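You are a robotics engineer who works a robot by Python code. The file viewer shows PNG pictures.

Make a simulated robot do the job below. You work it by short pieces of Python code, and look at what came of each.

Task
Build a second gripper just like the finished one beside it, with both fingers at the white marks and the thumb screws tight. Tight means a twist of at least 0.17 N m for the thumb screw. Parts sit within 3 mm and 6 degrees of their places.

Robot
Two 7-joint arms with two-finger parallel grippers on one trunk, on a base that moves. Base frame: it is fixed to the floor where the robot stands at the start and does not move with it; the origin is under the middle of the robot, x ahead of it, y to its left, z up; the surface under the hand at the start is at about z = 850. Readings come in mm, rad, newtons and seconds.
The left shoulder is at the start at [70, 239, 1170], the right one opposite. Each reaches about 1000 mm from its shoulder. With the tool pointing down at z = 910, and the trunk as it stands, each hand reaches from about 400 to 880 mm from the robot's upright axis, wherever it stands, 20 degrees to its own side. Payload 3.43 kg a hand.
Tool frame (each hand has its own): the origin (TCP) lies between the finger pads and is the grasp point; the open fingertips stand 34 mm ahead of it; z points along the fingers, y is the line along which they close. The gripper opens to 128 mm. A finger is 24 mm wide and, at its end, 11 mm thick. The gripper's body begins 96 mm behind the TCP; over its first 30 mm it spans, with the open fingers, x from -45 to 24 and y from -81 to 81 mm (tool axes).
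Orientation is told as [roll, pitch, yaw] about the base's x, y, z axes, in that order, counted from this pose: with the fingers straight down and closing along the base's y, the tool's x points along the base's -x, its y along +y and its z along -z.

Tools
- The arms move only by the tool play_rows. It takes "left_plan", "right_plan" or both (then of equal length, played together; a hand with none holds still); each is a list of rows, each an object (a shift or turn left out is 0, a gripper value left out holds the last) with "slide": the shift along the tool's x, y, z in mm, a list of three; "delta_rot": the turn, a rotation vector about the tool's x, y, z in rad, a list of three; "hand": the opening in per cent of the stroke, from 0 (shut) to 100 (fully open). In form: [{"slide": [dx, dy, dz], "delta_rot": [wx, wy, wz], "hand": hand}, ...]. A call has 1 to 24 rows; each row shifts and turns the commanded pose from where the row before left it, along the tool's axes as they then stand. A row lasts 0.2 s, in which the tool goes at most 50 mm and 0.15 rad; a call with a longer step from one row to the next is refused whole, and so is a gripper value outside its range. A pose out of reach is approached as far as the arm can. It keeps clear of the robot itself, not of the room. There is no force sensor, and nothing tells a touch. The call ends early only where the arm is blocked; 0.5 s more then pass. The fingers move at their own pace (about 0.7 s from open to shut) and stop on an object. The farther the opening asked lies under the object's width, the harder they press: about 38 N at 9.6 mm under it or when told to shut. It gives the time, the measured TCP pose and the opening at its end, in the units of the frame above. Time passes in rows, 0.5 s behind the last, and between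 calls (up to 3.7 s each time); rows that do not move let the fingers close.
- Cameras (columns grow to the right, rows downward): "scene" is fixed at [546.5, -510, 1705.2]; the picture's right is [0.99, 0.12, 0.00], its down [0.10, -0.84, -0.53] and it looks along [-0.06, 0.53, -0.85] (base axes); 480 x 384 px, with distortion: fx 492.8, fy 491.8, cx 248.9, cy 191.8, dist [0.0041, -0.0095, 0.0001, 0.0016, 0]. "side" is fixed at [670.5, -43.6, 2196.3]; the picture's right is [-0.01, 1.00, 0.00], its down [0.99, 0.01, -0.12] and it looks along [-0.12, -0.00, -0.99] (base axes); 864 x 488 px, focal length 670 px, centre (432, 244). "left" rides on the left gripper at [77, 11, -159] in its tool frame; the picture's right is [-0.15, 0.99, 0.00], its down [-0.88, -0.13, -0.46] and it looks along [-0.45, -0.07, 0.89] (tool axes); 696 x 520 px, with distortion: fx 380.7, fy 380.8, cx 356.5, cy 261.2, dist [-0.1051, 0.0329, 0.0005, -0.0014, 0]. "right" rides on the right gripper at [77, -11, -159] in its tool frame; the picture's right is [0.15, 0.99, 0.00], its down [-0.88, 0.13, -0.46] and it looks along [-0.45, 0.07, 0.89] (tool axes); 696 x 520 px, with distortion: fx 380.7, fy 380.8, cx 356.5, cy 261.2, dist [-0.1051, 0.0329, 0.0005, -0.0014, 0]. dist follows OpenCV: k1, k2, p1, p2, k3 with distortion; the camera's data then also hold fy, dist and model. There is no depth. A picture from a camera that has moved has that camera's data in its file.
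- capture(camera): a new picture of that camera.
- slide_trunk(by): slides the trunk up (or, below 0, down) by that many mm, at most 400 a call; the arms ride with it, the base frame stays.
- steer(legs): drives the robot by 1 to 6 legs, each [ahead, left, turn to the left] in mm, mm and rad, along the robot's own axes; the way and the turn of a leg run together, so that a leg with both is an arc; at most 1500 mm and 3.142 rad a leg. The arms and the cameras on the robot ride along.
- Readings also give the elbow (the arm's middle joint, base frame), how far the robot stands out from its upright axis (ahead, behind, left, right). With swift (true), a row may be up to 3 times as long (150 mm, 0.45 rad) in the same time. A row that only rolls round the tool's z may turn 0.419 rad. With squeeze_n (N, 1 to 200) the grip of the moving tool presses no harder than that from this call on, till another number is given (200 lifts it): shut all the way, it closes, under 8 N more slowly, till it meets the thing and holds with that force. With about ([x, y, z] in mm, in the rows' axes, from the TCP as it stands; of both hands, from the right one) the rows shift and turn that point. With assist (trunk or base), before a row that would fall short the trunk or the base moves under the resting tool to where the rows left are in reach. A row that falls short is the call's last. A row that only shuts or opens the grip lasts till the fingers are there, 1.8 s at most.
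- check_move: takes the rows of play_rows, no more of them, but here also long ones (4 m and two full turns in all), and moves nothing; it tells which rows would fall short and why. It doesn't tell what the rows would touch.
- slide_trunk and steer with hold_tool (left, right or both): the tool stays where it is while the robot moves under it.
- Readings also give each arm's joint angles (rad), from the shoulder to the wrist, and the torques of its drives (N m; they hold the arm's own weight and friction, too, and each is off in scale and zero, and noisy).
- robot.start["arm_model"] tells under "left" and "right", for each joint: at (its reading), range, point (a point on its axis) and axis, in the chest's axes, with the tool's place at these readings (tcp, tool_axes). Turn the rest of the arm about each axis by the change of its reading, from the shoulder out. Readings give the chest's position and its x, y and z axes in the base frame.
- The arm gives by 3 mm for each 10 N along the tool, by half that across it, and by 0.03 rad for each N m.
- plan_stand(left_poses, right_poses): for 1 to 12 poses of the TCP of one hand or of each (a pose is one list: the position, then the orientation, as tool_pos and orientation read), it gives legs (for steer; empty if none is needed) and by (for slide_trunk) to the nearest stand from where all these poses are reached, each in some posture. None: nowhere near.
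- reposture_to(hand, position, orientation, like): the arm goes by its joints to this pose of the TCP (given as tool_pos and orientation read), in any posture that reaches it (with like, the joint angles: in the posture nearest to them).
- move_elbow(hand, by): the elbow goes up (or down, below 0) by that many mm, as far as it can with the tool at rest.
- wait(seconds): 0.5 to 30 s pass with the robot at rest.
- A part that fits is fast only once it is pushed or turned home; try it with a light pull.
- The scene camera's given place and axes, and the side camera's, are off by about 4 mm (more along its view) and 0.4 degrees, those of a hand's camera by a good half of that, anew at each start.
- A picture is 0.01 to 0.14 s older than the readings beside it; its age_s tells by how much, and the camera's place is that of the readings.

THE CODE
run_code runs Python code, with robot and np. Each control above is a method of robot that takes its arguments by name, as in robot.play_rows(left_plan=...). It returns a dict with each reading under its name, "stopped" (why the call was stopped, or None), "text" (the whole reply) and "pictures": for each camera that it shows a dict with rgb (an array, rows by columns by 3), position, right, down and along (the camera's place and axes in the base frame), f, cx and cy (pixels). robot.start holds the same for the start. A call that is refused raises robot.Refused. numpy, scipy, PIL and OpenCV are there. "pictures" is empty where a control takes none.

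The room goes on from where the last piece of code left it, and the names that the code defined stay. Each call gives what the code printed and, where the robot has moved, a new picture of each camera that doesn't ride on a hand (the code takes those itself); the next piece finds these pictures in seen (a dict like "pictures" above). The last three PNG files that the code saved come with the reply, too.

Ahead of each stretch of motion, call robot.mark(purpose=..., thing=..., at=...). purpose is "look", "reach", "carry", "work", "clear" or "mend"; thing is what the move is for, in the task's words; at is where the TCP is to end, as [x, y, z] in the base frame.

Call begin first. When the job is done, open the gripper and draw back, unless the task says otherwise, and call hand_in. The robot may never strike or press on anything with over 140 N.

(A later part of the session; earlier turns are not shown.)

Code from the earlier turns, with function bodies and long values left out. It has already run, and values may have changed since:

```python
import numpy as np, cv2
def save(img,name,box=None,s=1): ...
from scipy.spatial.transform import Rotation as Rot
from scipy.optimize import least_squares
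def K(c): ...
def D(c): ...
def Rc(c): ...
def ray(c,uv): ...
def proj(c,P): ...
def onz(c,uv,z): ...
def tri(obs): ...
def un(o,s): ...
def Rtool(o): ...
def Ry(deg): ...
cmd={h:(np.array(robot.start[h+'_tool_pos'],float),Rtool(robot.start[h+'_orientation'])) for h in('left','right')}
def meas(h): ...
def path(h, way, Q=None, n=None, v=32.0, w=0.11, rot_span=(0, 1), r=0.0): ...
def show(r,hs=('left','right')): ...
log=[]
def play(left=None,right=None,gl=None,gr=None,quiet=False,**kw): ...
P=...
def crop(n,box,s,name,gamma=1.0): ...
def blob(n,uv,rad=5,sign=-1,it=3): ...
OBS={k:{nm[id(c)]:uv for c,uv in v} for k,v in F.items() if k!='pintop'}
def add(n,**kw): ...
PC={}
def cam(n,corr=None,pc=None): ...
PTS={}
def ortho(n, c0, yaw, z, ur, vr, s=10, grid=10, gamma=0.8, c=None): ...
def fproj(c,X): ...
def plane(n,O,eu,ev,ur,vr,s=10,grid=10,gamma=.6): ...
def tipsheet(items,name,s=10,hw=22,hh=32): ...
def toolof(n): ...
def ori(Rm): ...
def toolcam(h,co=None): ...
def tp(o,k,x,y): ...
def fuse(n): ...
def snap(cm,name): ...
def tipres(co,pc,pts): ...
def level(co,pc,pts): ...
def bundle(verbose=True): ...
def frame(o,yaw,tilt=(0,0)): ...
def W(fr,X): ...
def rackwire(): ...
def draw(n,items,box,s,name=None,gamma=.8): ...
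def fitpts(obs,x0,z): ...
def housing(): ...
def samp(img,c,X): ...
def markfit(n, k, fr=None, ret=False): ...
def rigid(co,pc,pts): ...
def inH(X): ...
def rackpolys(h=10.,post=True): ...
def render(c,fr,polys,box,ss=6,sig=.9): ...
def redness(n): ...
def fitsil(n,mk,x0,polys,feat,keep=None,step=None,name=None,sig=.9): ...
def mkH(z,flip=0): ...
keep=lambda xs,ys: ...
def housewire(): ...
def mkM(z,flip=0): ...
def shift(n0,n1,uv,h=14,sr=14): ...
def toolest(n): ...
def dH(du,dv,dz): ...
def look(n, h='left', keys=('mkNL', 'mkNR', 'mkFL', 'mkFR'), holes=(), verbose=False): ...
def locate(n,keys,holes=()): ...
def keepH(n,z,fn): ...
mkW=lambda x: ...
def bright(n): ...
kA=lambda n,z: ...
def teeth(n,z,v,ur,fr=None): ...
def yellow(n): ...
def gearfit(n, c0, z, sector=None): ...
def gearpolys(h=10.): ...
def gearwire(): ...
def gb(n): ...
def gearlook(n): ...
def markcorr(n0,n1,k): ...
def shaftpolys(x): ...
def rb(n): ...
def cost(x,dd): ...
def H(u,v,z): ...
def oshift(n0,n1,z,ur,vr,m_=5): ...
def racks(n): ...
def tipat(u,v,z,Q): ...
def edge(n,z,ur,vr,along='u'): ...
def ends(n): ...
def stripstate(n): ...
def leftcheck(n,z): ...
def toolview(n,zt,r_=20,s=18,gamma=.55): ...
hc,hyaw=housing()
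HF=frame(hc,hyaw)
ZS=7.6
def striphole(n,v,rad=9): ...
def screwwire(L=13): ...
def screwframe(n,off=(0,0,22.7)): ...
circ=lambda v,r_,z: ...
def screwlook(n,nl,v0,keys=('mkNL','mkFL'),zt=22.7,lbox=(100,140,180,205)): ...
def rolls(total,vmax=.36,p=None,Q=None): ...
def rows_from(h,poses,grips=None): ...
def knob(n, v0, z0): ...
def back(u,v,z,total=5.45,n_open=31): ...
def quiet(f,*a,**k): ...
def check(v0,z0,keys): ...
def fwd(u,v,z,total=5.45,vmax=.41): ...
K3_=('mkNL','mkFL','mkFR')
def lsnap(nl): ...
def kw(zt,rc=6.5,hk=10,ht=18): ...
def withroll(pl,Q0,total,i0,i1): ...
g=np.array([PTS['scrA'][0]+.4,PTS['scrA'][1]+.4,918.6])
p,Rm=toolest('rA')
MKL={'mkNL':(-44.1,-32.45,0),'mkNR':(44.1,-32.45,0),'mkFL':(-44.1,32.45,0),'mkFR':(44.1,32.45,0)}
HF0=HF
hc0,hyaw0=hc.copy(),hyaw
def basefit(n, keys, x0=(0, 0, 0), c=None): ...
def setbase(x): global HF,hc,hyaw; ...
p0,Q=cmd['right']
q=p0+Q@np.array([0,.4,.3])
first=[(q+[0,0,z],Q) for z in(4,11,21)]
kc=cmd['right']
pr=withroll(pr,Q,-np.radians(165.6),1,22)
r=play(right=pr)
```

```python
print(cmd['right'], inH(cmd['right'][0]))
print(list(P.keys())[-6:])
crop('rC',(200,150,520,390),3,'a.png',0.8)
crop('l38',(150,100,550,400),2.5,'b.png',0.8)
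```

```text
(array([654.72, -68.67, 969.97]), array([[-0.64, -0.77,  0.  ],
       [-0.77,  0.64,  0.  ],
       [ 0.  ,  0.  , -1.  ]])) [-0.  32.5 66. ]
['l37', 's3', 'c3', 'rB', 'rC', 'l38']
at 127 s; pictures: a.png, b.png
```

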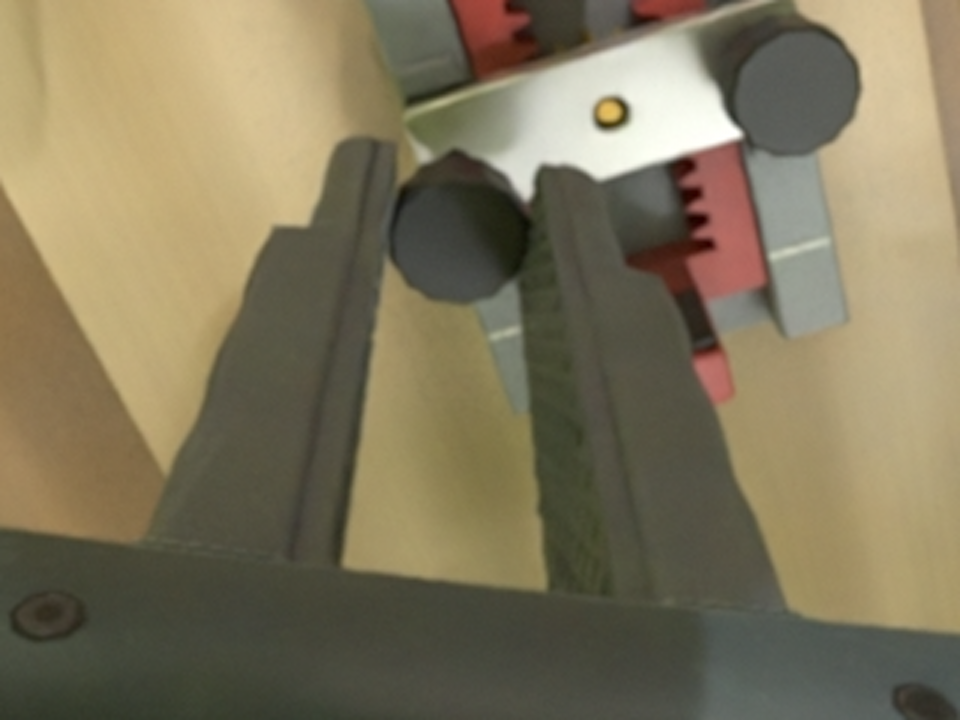

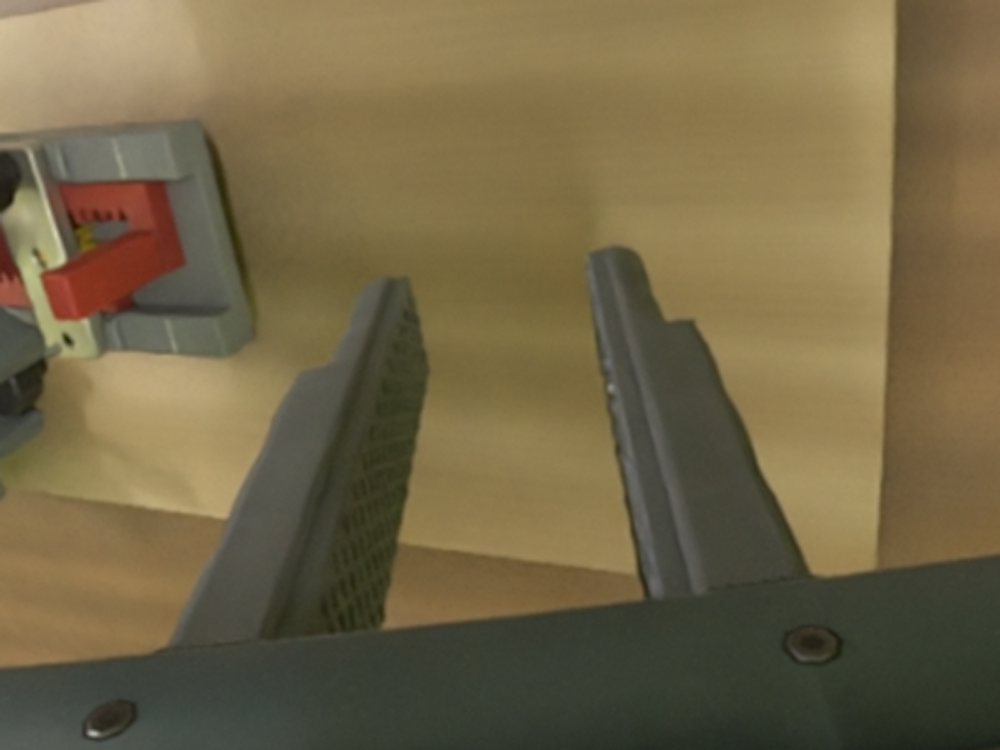

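```python
x=basefit('rC',('mkNL','mkFL','mkNR'),(.6,.1,-1.35))
print(OBS.keys())
locate('rC',('mkNL','mkFL','mkNR'))
fr=screwframe('rC',(-.5,0,23.2));print('tip',inH(W(fr,(0,0,-32))),'knob top',inH(fr[0]))
a=draw('l38',[(fr,screwwire(14),(0,255,255)),(HF,circ(32.5,2.9,ZS),(255,255,0))],(120,200,210,280),9,None,.7);b=draw('l38',[],(120,200,210,280),9,None,.7);save(np.hstack([a,b]),'b.png')
save(P['rC']['rgb'],'a.png')
print(striphole('l38',32.5,6))
print(striphole('rC',0,8))
```

```text
rC base [ 0.94 -0.3  -1.6 ] res 0.72 hand yaw 49.89
dict_keys(['holeN', 'holeF', 'strN', 'strM', 'strF', 'gear', 'scrA', 'scrB', 'mscrN', 'mscrF', 'mpin', 'mkNL', 'mkNR', 'mkFL', 'mkFR', 'brdNR', 'brdFR', 'brdNL', 'mmNL', 'mmNR', 'mmFL', 'mmFR', 'brdFL', 'mpostL', 'mpostR', 'mcFR', 'mcNR', 'mcFL', 'cFL', 'postA', 'postB', 'pin'])
rC pc [-0.6   0.22 -1.05 -0.   -0.01  0.12] res [ 0.07 -0.   -0.44  0.13  0.36 -0.12] tool [653.58 -68.26 973.43] inH [ 0.13 31.3  69.45] [-0.01 -0.22 50.01]
tip [ 0.76 31.62 14.26] knob top [ 0.66 31.56 46.26]
[-0.85 32.13  7.6 ]
[ 0.15 -0.65  7.6 ]
at 127 s; pictures: b.png, a.png
```

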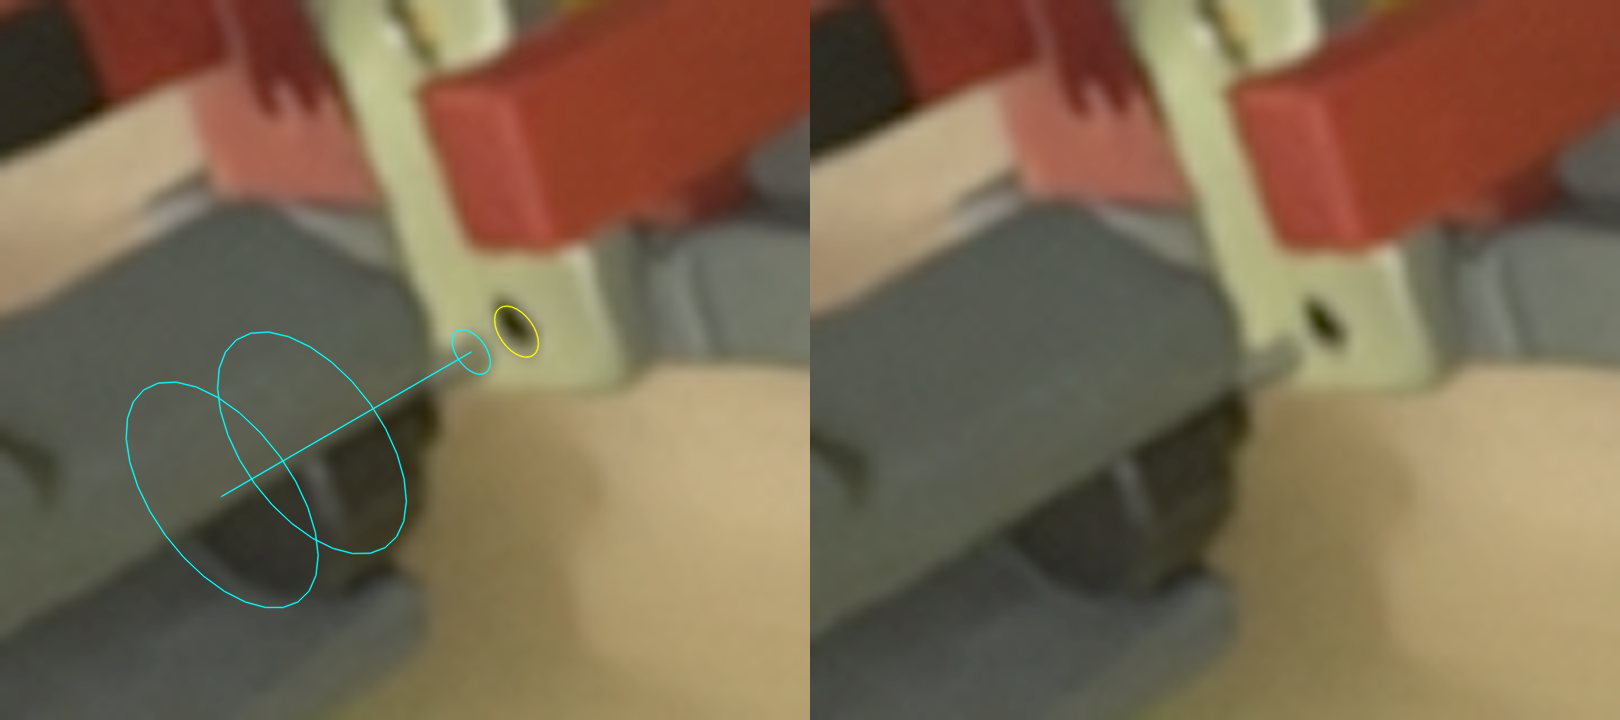

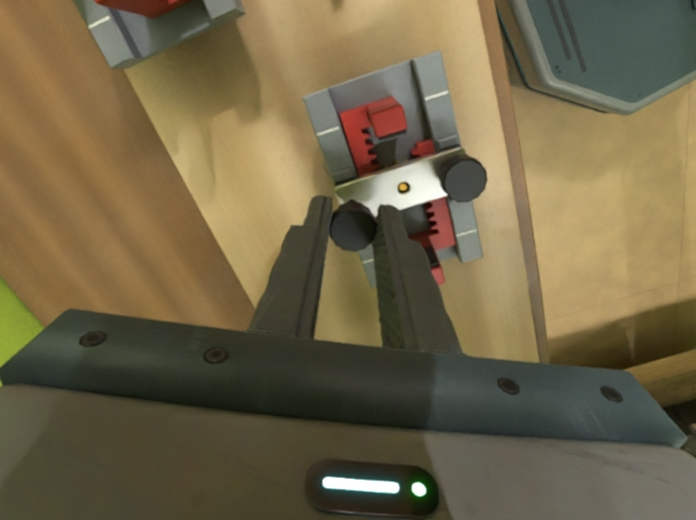

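```python
Q=cmd['right'][1]
robot.mark(purpose='carry',thing='second thumb screw',at=[float(v) for v in H(-.5,32.5,52)])
play(right=[(H(-.6,32.5,62.5),Q)])
look('rD','right',keys=('mkNL','mkFL','mkNR'));lsnap('l39')
fr=screwframe('rD',(-.5,0,23.2));print('tip',inH(W(fr,(0,0,-32))),'knob top',inH(fr[0]))
a=draw('l39',[(fr,screwwire(14),(0,255,255)),(HF,circ(32.5,2.9,ZS),(255,255,0))],(150,215,195,255),18,None,.7);b=draw('l39',[],(150,215,195,255),18,None,.7);save(np.hstack([a,b]),'b.png')
save(toolview('rD',23.2),'a.png')
```

```text
right t 127.3 pos [653.7 -69.3 969.4] ori [ 0.   -0.23 49.85] w 23.8 err [-0.88 -0.05  2.93] rerr [ 0.18 -0.15 -0.17] 
  q [ 1.65  0.37 -1.56  1.52 -1.51  1.61 -2.86] tau [20.99  0.02  4.69  0.57 -0.1   0.21  0.24]
rD pc [-0.    0.35 -1.2   0.   -0.07  0.11] res [ 0.17  0.05 -0.51  0.13  0.39 -0.17] tool [653.81 -69.24 970.07] inH [-0.77 31.75 66.1 ] [ 0.02 -0.21 49.97]
tip [-0.13 32.04 10.9 ] knob top [-0.24 32.   42.9 ]
at 127 s; pictures: scene, side, b.png, a.png
```

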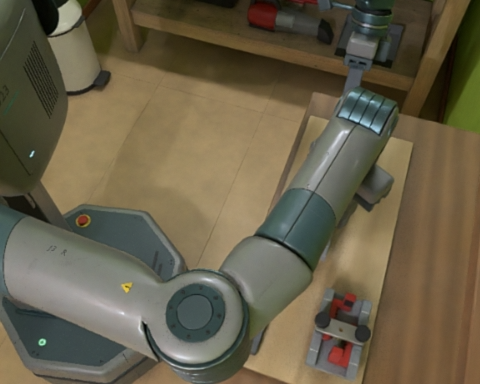

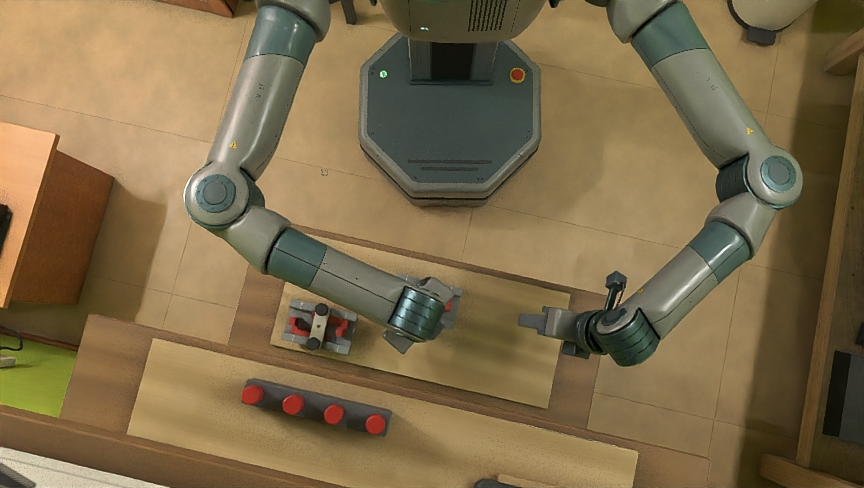

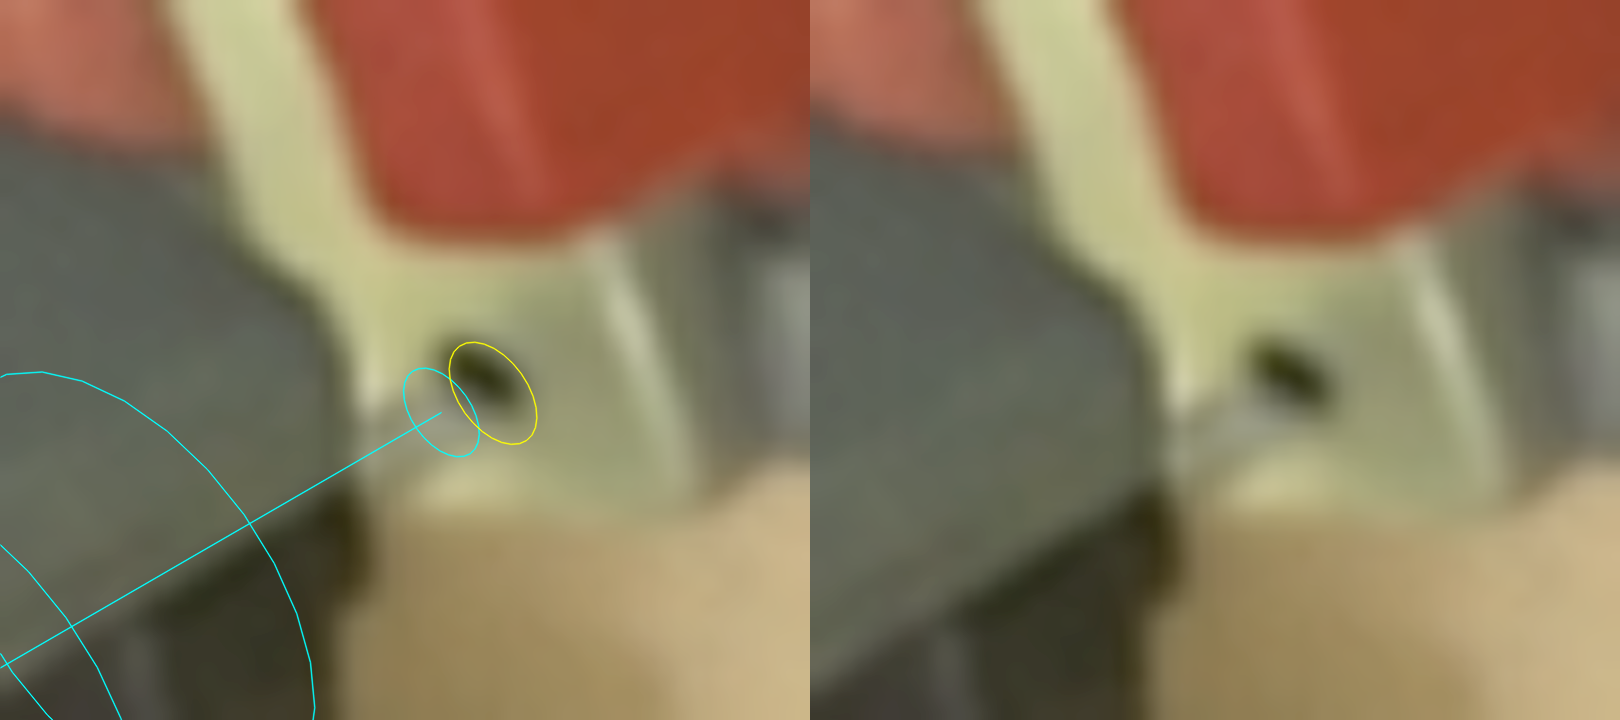

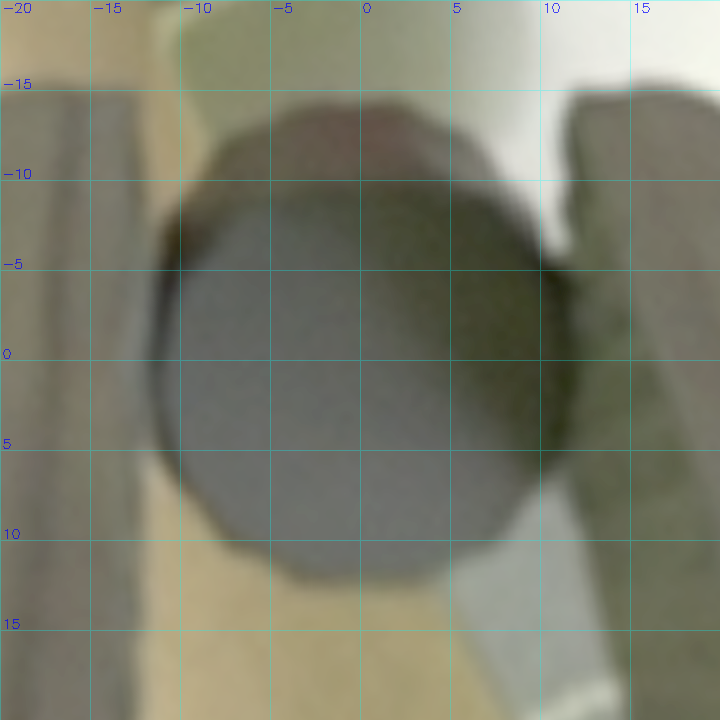

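```python
Q=cmd['right'][1]
play(right=[(H(-.7,32.5,z),Q) for z in (60.5,58.5,56.5)])
look('rE','right',keys=('mkNL','mkFL','mkNR'));lsnap('l40')
fr=screwframe('rE',(-.5,0,23.2));print('tip',inH(W(fr,(0,0,-32))),'knob top',inH(fr[0]))
a=draw('l40',[(fr,screwwire(14),(0,255,255)),(HF,circ(32.5,2.9,ZS),(255,255,0))],(135,205,205,270),11,None,.7);b=draw('l40',[],(135,205,205,270),11,None,.7);save(np.hstack([a,b]),'b.png')
save(np.hstack([toolview('rD',23.2),toolview('rE',23.2)]),'a.png')
```

```text
right t 128.4 pos [654.1 -69.8 962.6] ori [ 0.11  0.   49.9 ] w 23.8 err [-0.46 -0.45  2.13] rerr [ 0.07  0.09 -0.11] 
  q [ 1.64  0.37 -1.56  1.52 -1.51  1.6  -2.86] tau [21.38 -0.03  5.13  0.57 -0.2  -0.44  0.17]
rE pc [-0.24  0.55 -0.71  0.03  0.    0.02] res [ 0.17 -0.05 -0.26  0.09  0.08  0.01] tool [654.01 -69.45 963.63] inH [-0.93 31.99 59.66] [ 0.09 -0.02 49.93]
tip [-0.42 32.14  4.46] knob top [-0.45 32.18 36.46]
at 128 s; pictures: scene, side, b.png, a.png
```

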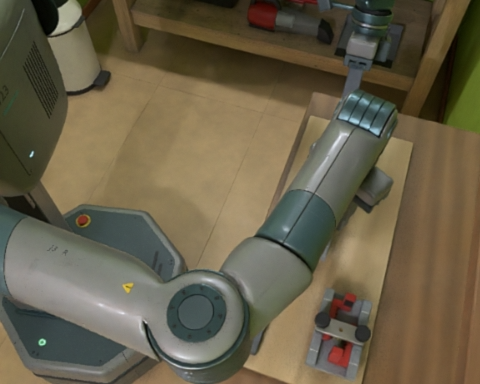

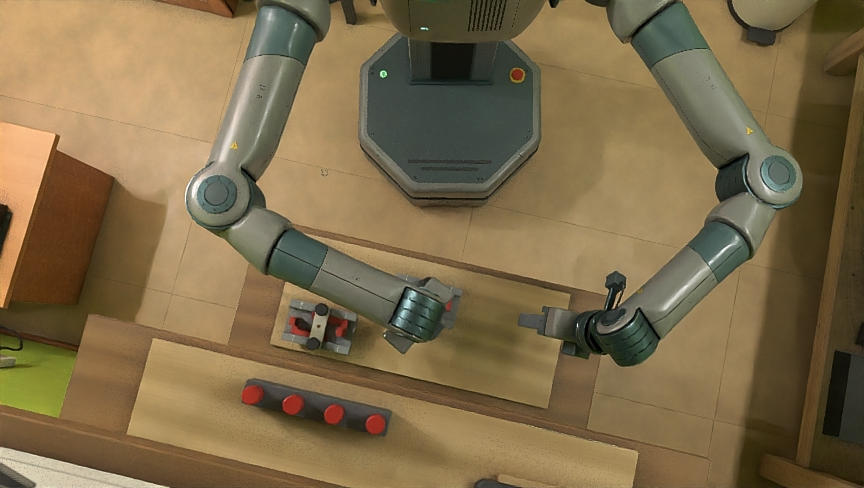

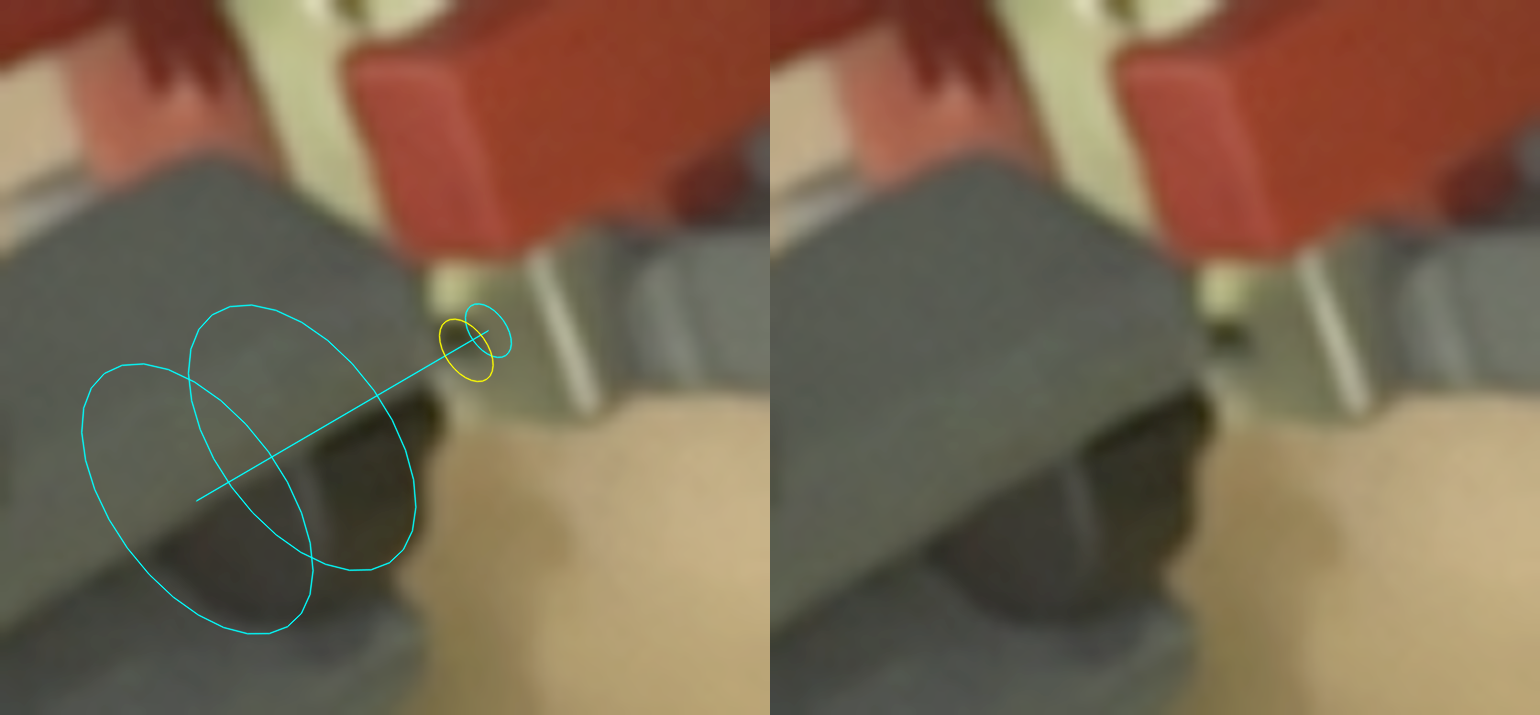

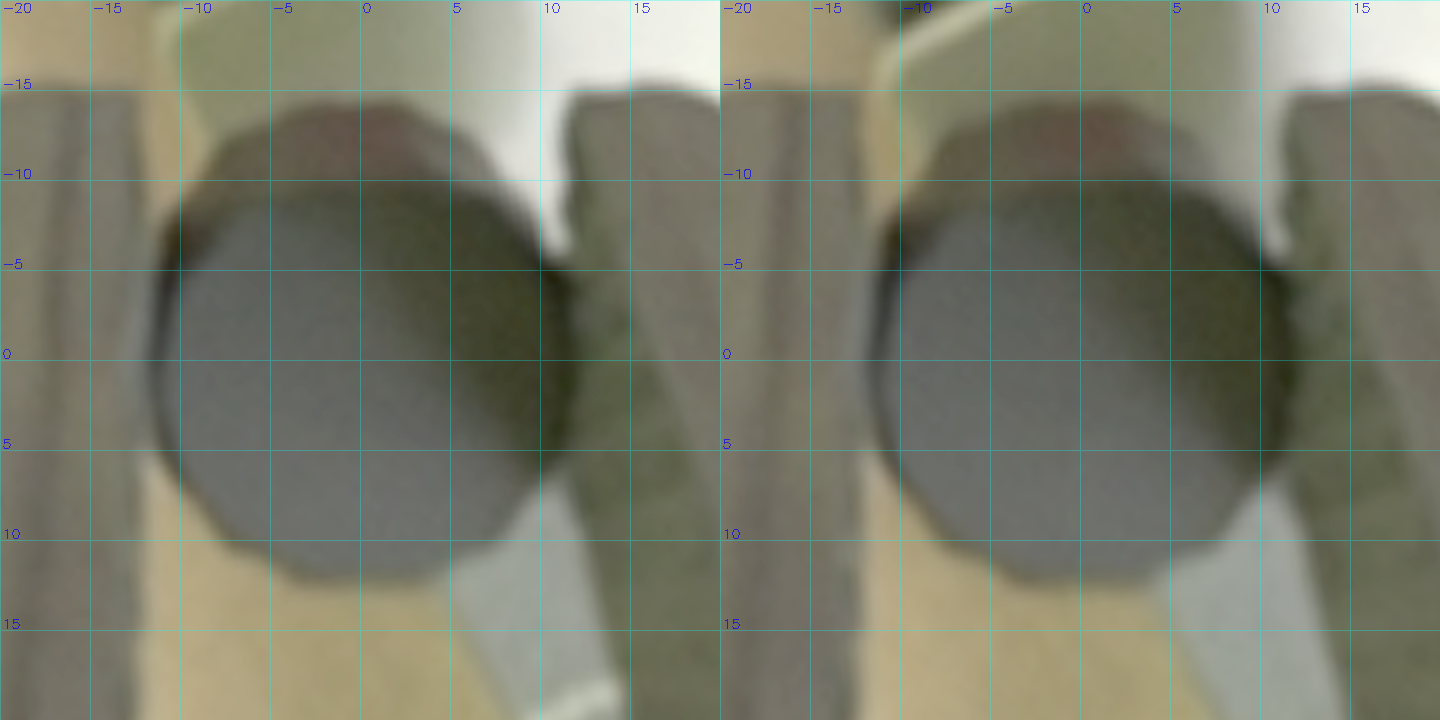

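```python
Q=cmd['right'][1]
play(right=[(H(-.6,32.7,z),Q) for z in (54.5,52.5,51.,50.3)])
look('rF','right',keys=('mkNL','mkFL','mkNR'));lsnap('l41')
fr=screwframe('rF',(-.5,0,23.2));print('tip',inH(W(fr,(0,0,-32))),'knob top',inH(fr[0]))
knob('rE',32.5,36.);knob('rF',32.5,31.)
a=draw('l41',[(fr,screwwire(14),(0,255,255)),(HF,circ(32.5,2.9,ZS),(255,255,0))],(135,205,205,270),11,None,.7);b=draw('l41',[],(135,205,205,270),11,None,.7);save(np.hstack([a,b]),'b.png')
save(np.hstack([toolview('rE',23.2),toolview('rF',23.2)]),'a.png')
```

```text
right t 129.2 pos [653.4 -69.4 958.5] ori [ 0.11 -0.17 49.96] w 23.8 err [-1.38 -0.1   4.23] rerr [ 0.21 -0.02 -0.05] 
  q [ 1.63  0.37 -1.57  1.52 -1.52  1.59 -2.86] tau [19.86 -0.26  4.03  0.04 -0.04  0.35  0.14]
rF pc [ 0.58 -0.29 -0.57 -0.04  0.15 -0.48] res [ 0.64  0.14  0.13 -0.73 -0.86  0.62] tool [653.87 -69.65 958.87] inH [-1.16 31.91 54.9 ] [ 0.19 -0.16 49.41]
tip [-0.49 32.04 -0.3 ] knob top [-0.62 32.09 31.7 ]
rE knob top 36.93 side -0.02 flat angle 0.6 rms 0.10
rF knob top 31.82 side 0.01 flat angle 0.1 rms 0.10
at 129 s; pictures: scene, side, b.png, a.png
```

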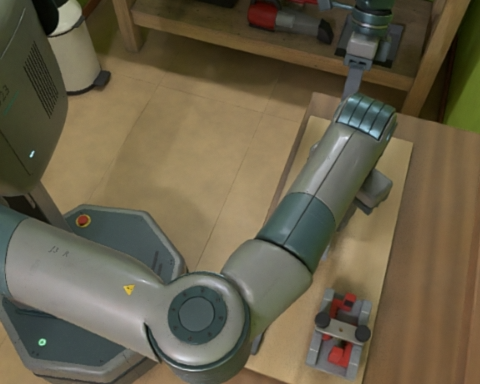

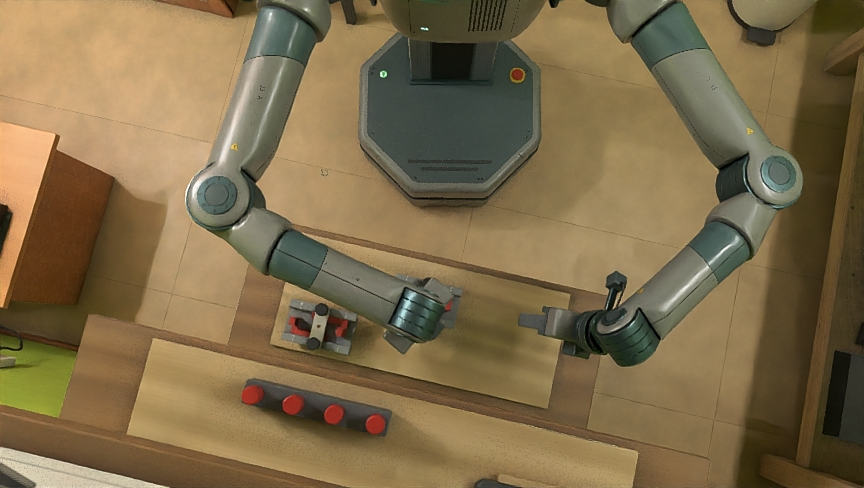

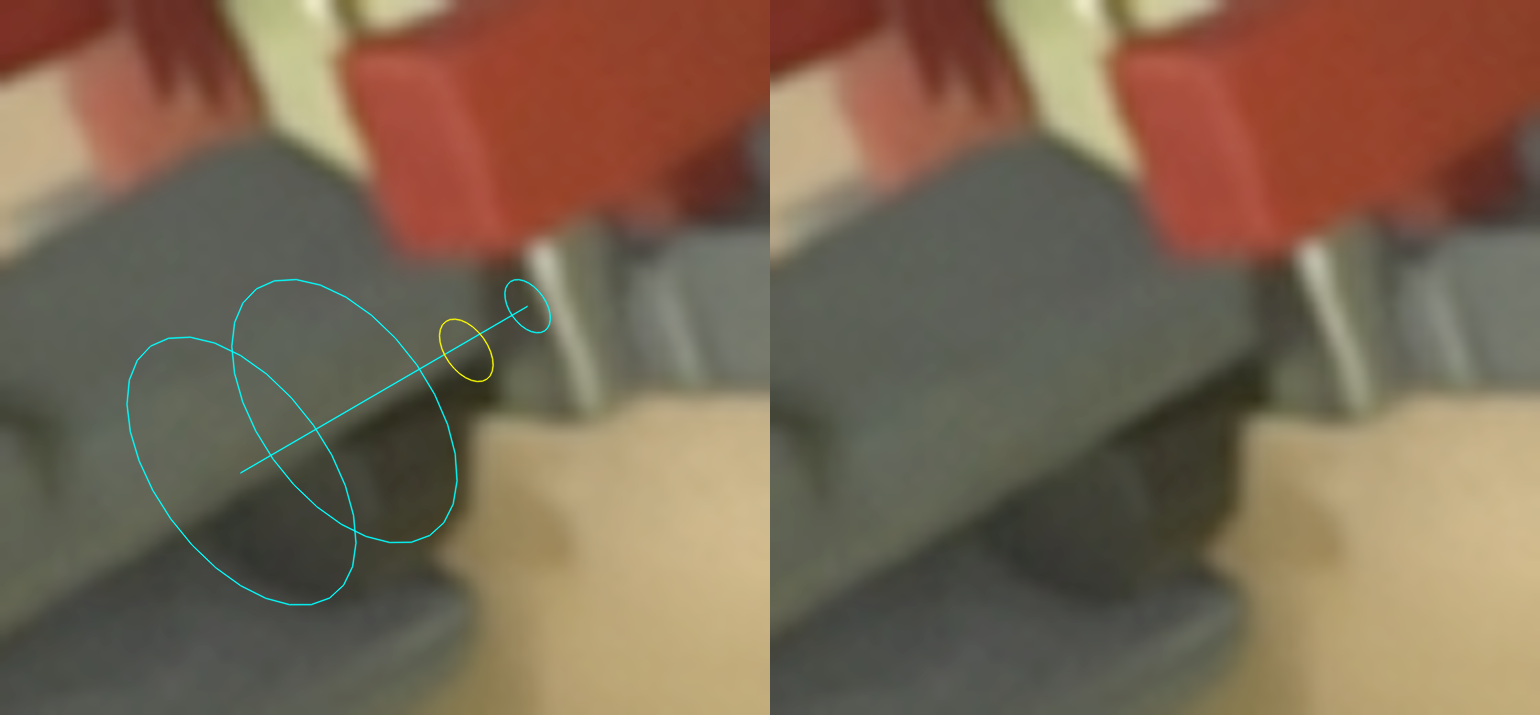

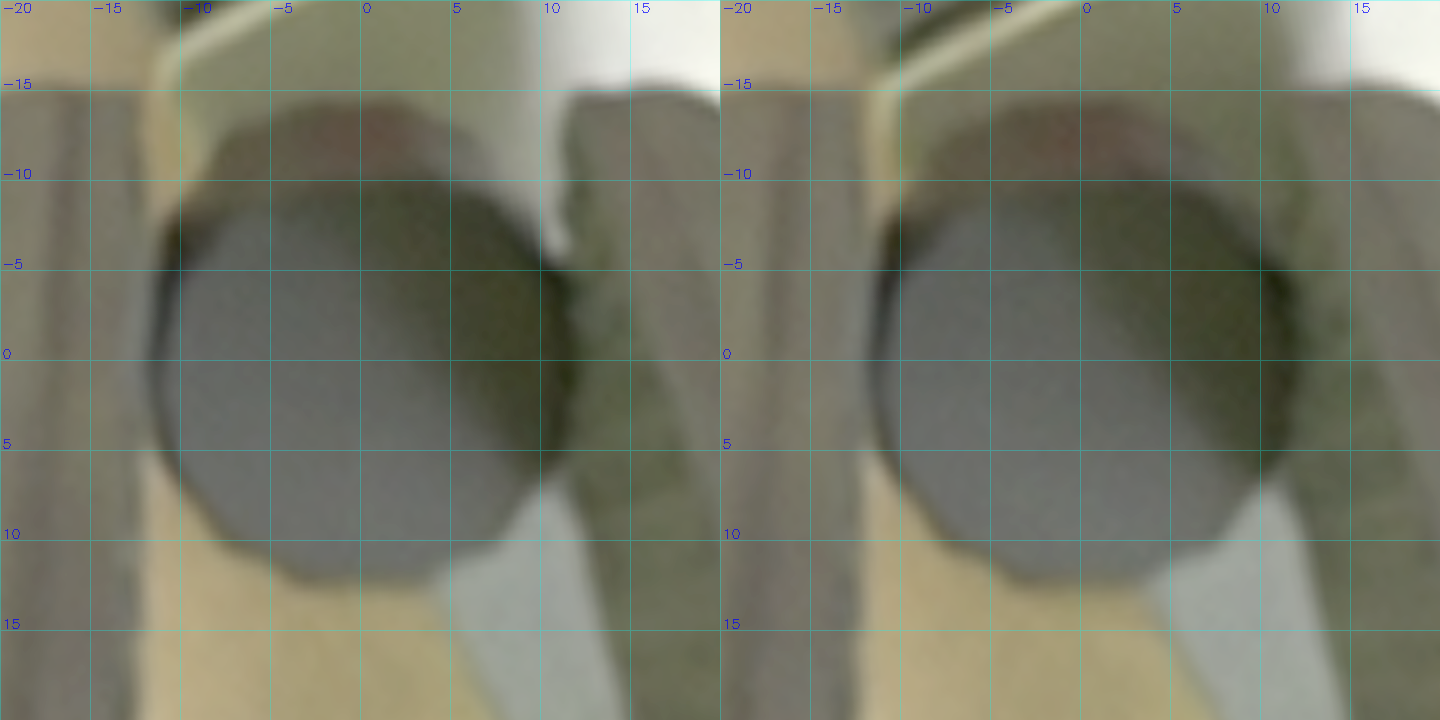

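```python
box=(290,40,500,290)
a=draw('rE',[(HF,[[MKL[k]+np.array([0,-4,0]),MKL[k]+np.array([0,4,0])] for k in MKL],(255,0,255))],box,3.5,None,.8)
b=draw('rF',[(HF,[[MKL[k]+np.array([0,-4,0]),MKL[k]+np.array([0,4,0])] for k in MKL],(255,0,255))],box,3.5,None,.8)
save(np.hstack([a,b]),'a.png')
quiet(locate,'rF',('mkNL','mkFL'));print(inH(toolest('rF')[0]),PC['rF']);knob('rF',32.5,31.)
for r in log[-22:]:
    print(r['clock'],np.round(inH(r['right_tool_pos']),1) if 'right_tool_pos' in r else [k for k in r if 'right' in k],r['right_joint angles'][6],r['right_joint torques'])
```

```text
[-1.05 31.45 54.78] [ 0.68 -0.37 -0.49 -0.05  0.02 -0.23]
rF knob top 31.39 side 0.46 flat angle 1.8 rms 0.10
66.1 [-191.6  -36.4   14.4] -2.656 [16.94, -0.96, 4.99, 1.31, -0.14, 0.29, 0.31]
67.4 [-191.1  -36.7   14.4] -2.655 [17.38, -0.43, 4.86, 0.98, -0.17, 0.2, 0.16]
71.6 [ -1.3 -33.2  71. ] -2.672 [19.75, 0.12, 5.15, 0.14, -0.01, 0.29, 0.09]
72.7 [ -0.4 -34.3  64.5] -2.67 [20.28, 0.55, 4.6, 0.4, -0.1, 0.23, 0.15]
74.1 [ -1.9 -34.4  53.5] -2.669 [18.48, -0.6, 3.85, 0.19, 0.1, 0.16, 0.11]
78.5 [ -2.2 -34.3  52.6] 2.758 [19.33, 0.22, 2.84, -1.08, -1.13, 0.18, 0.09]
83.3 [ -1.5 -33.4  51.3] -2.676 [19.97, -0.31, 4.27, 0.08, -0.3, 0.07, 0.2]
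87.0 [ -2.9 -33.7  50.7] 2.768 [19.9, 1.18, 3.7, -0.7, -0.48, 0.88, 0.11]
91.8 [ -3.1 -33.4  50.6] -2.674 [20.22, 0.67, 4.9, 0.51, -0.4, 0.57, 0.13]
95.6 [ -1.4 -33.9  49.5] 2.768 [20.62, 0.52, 4.21, -0.63, -0.23, 0.77, 0.12]
100.6 [ -2.  -33.3  50.6] -2.67 [20.5, 0.46, 4.54, 0.43, -0.31, 0.47, 0.18]
104.5 [ -1.1 -33.8  49.7] 2.77 [20.57, 0.01, 3.76, -0.38, -0.25, 0.83, 0.2]
109.3 [ -1.7 -32.6  48.8] -2.669 [19.86, 0.73, 4.27, -0.35, -0.24, 0.71, 0.15]
113.1 [ -1.4 -32.9  48.3] 2.768 [19.97, 0.56, 3.82, 0.58, 0.46, 0.91, 0.39]
114.3 [ -1.7 -32.8  48.4] 2.901 [21.39, 0.87, 4.95, -1.08, 0.04, 0.74, 0.42]
114.8 [ -1.5 -31.7  50.3] 2.906 [20.13, -0.47, 4.09, -0.64, 0.03, 0.28, 0.21]
120.2 [-248.2  -35.6   15.5] -0.038 [15.57, -1.04, 4.35, 0.48, -0.14, 0.18, 0.29]
121.6 [-245.9  -36.7   14.8] -0.035 [15.34, -0.53, 4.53, 0.82, -0.16, 0.12, 0.22]
126.8 [-0.  30.3 68.3] -2.861 [21.14, -0.3, 4.35, -0.06, -0.15, 0.23, 0.15]
127.3 [-0.9 31.7 65.4] -2.862 [20.99, 0.02, 4.69, 0.57, -0.1, 0.21, 0.24]
128.4 [-1.2 32.2 58.6] -2.862 [21.38, -0.03, 5.13, 0.57, -0.2, -0.44, 0.17]
129.2 [-1.  31.4 54.5] -2.864 [19.86, -0.26, 4.03, 0.04, -0.04, 0.35, 0.14]
at 129 s; pictures: a.png
```

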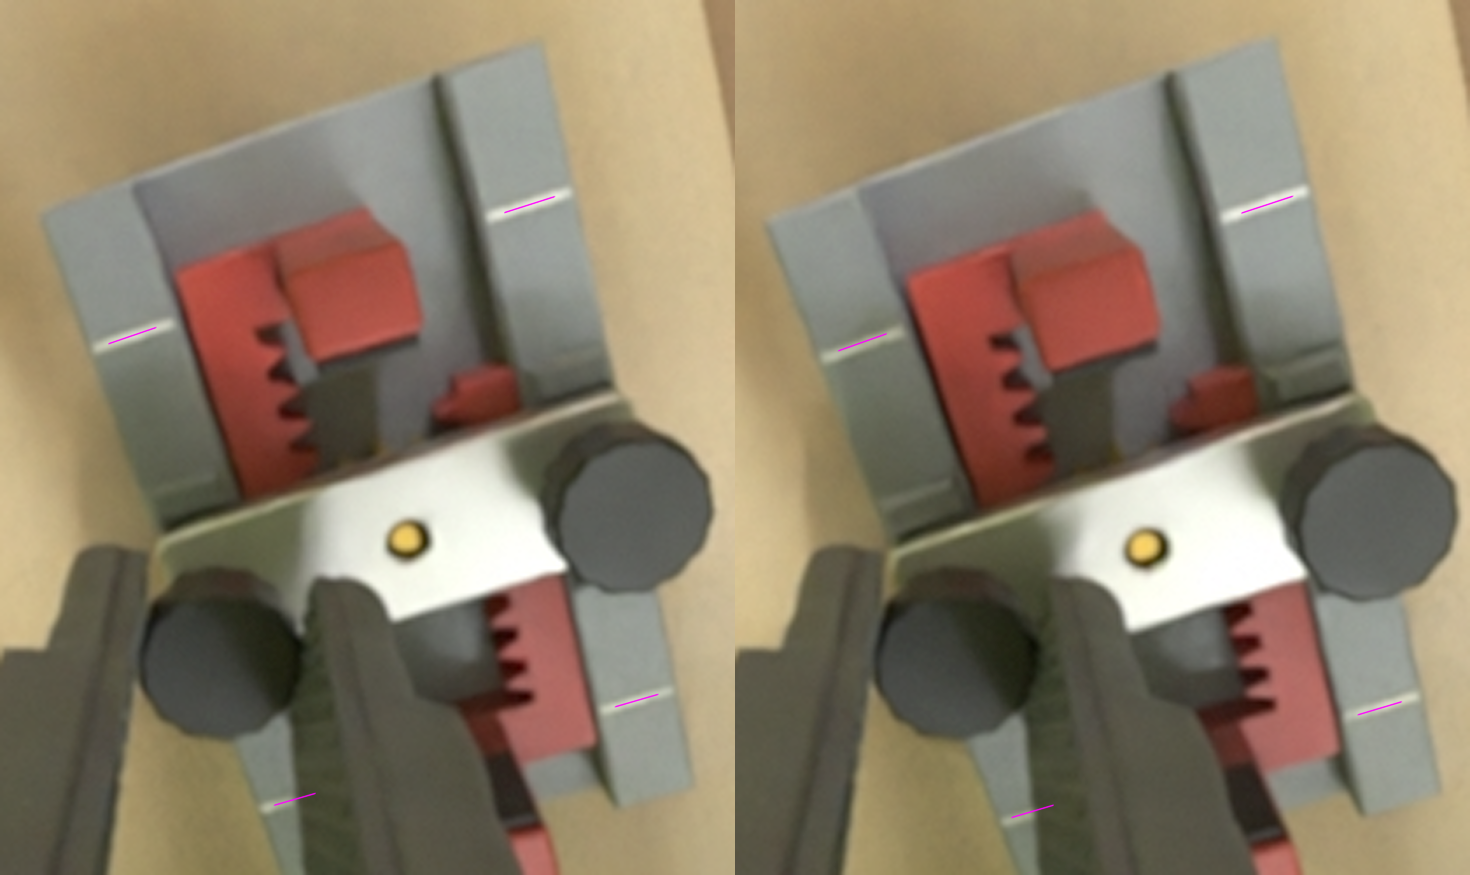

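```python
x=basefit('rF',('mkNL','mkFL','mkNR'),(.6,.1,-1.35))
robot.mark(purpose='work',thing='second thumb screw',at=[float(v) for v in H(-.5,32.7,49)])
r=fwd(-.5,32.7,50.2,total=5.65)
snap('right','rG');lsnap('l42');show(r,['right'])
a=draw('l42',[(HF,circ(32.5,2.9,ZS),(255,255,0))],(120,195,220,280),8,None,.7);save(a,'b.png')
save(P['rG']['rgb'],'a.png',(150,20,600,360),2.5)
```

```text
rF base [ 0.91  0.45 -0.3 ] res 0.22 hand yaw 49.90
right t 132.9 pos [653.4 -68.6 956.6] ori [-0.06  0.29 86.4 ] w 23.8 err [-1.4   0.6   2.43] rerr [-0.29 -0.04  0.11] 
  q [ 1.71  0.36 -1.7   1.51 -1.44  1.5   2.77] tau [19.16 -1.65  3.5  -0.01  0.08 -0.86  0.19]
at 133 s; pictures: scene, side, b.png, a.png
```

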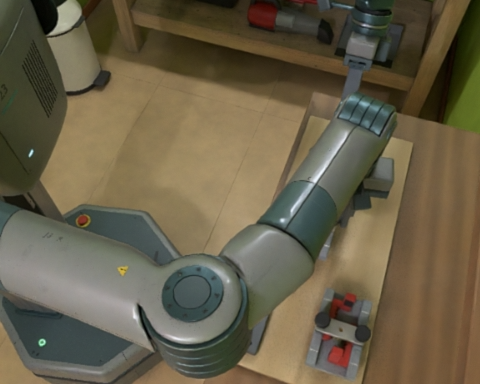

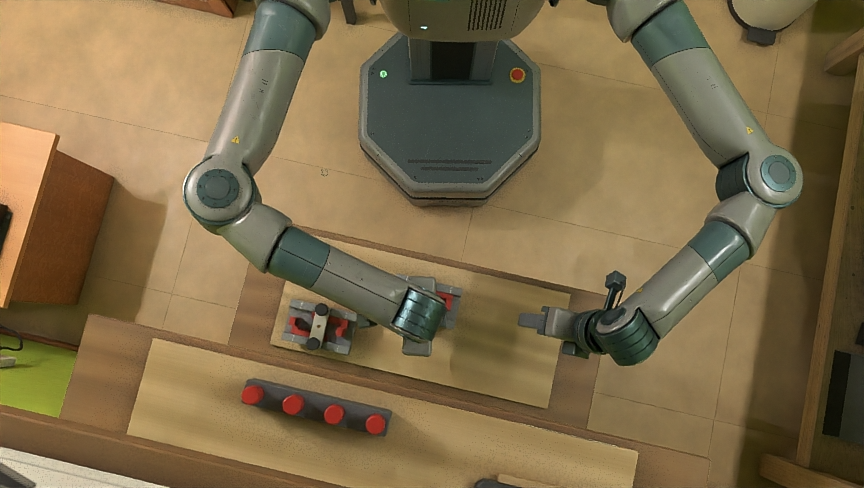

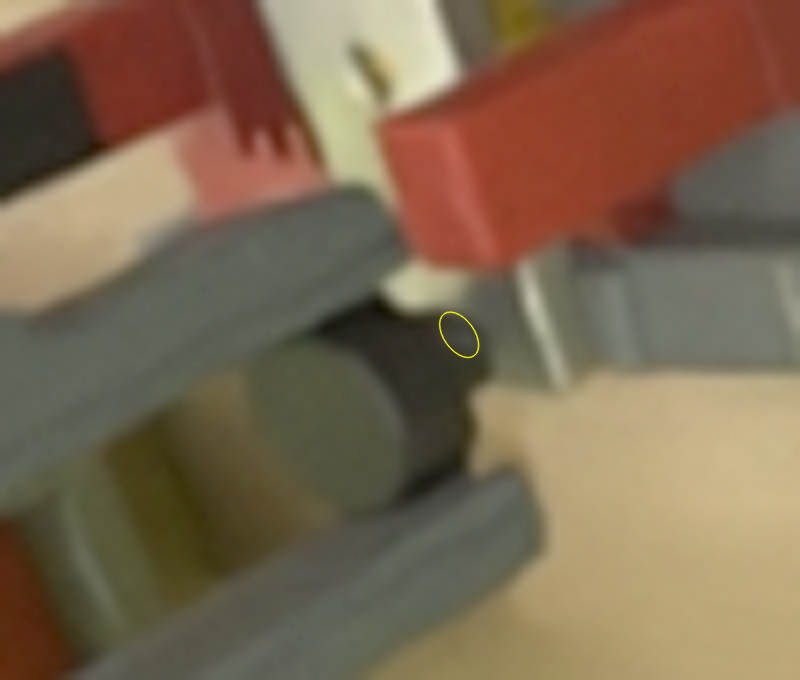

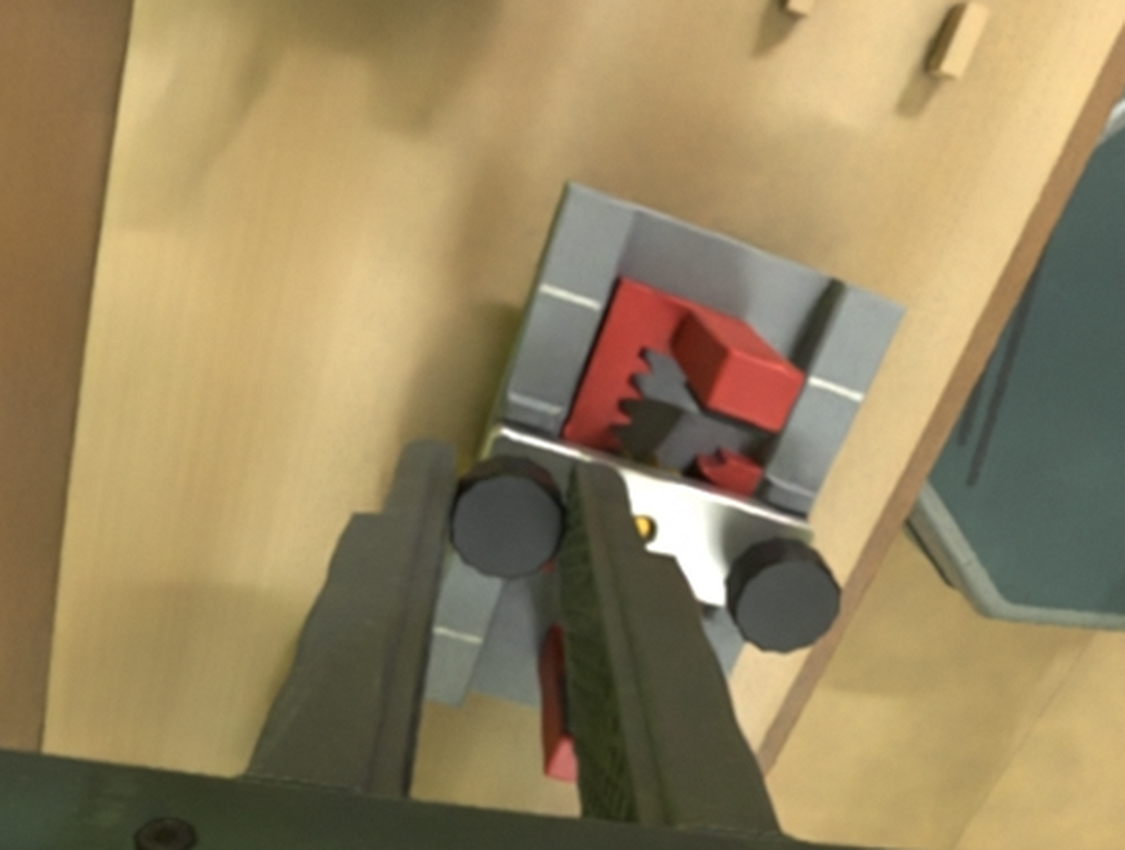

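```python
KA=('mkNL','mkFL','mkFR');KB=('mkNL','mkFL','mkNR')
x=basefit('rG',KA,(.6,.1,-1.35));setbase(x)
locate('rG',KA);knob('rG',32.5,30.)
print(inH(cmd['right'][0]))
save(np.hstack([toolview('rF',23.2),toolview('rG',23.2)]),'a.png')
```

```text
rG base [ 2.22 -1.   -0.77] res 0.97 hand yaw 86.38
rG pc [-0.25  0.27 -1.31 -0.   -0.02 -0.01] res [ 0.46 -0.02 -0.31  0.05 -0.16 -0.01] tool [654.35 -67.95 957.9 ] inH [-1.32 33.09 53.93] [-0.06  0.28 86.38]
rG knob top 29.59 side -0.87 flat angle -1.1 rms 0.22
[-2.44 33.82 50.2 ]
at 133 s; pictures: a.png
```

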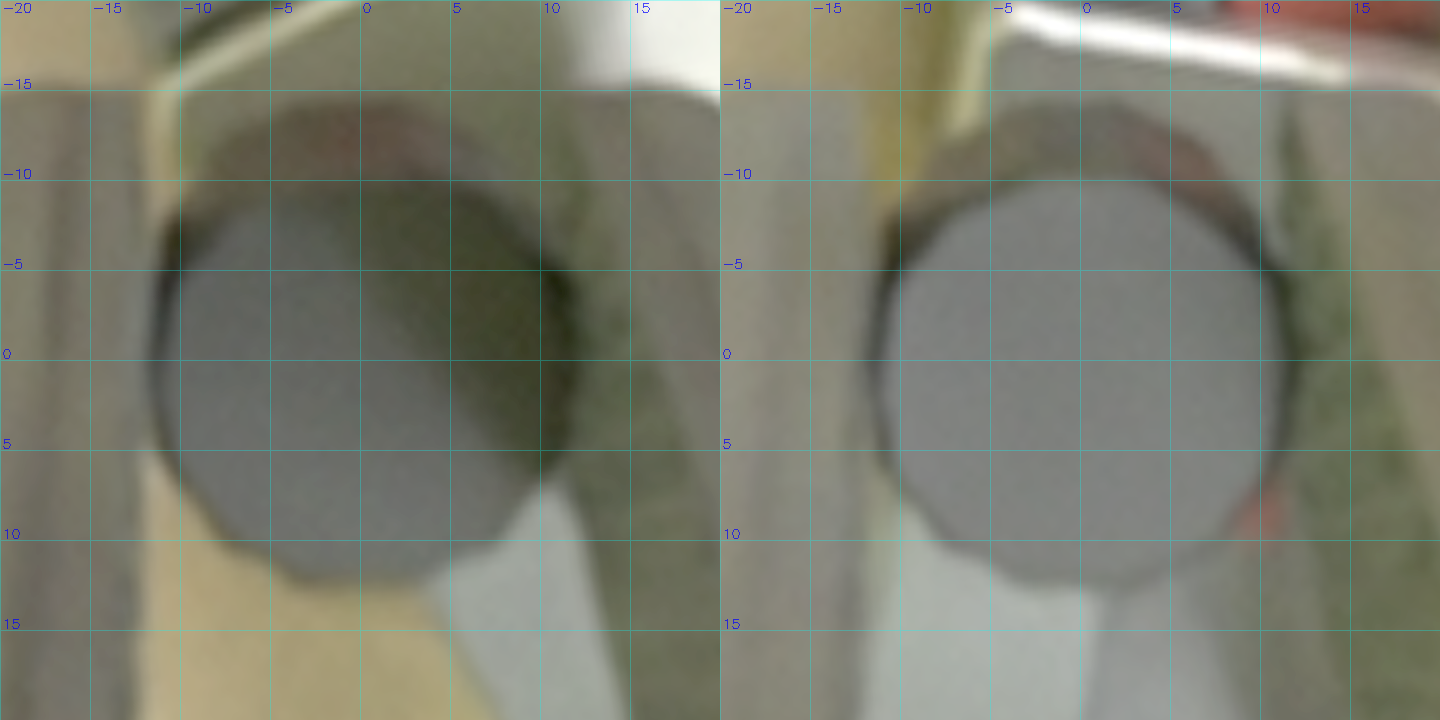

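```python
for n in ('l37','l38','l39','l40','l41','l42'):
    basefit(n,('mkNL','mkFL'),(.6,.1,-1.35))
for n,k in (('rC',KB),('rD',KB),('rE',KB),('rF',KB),('rG',KA)):
    basefit(n,k,(.6,.1,-1.35))
print(cmd['right'][0])
```

```text
l37 base [-5.62  3.48  4.1 ] res 5.76 hand yaw -11.89
l38 base [-8.09 -7.3  17.26] res 1.17 hand yaw -11.81
l39 base [-12.74 -10.33  15.89] res 3.84 hand yaw -11.80
l40 base [-8.48 -7.46 15.28] res 0.1 hand yaw -11.83
l41 base [-8.79 -8.06 15.45] res 0.5 hand yaw -11.83
l42 base [-13.3   11.94  -3.43] res 0.58 hand yaw -11.89
rC base [ 0.94 -0.3  -1.6 ] res 0.72 hand yaw 49.89
rD base [ 0.54  0.49 -1.61] res 0.87 hand yaw 49.85
rE base [ 0.24 -0.16 -1.4 ] res 0.57 hand yaw 49.91
rF base [ 0.91  0.45 -0.3 ] res 0.22 hand yaw 49.90
rG base [ 2.22 -1.   -0.77] res 0.97 hand yaw 86.38
[654.8  -69.2  954.17]
at 133 s; pictures: none, as the robot has not moved
```

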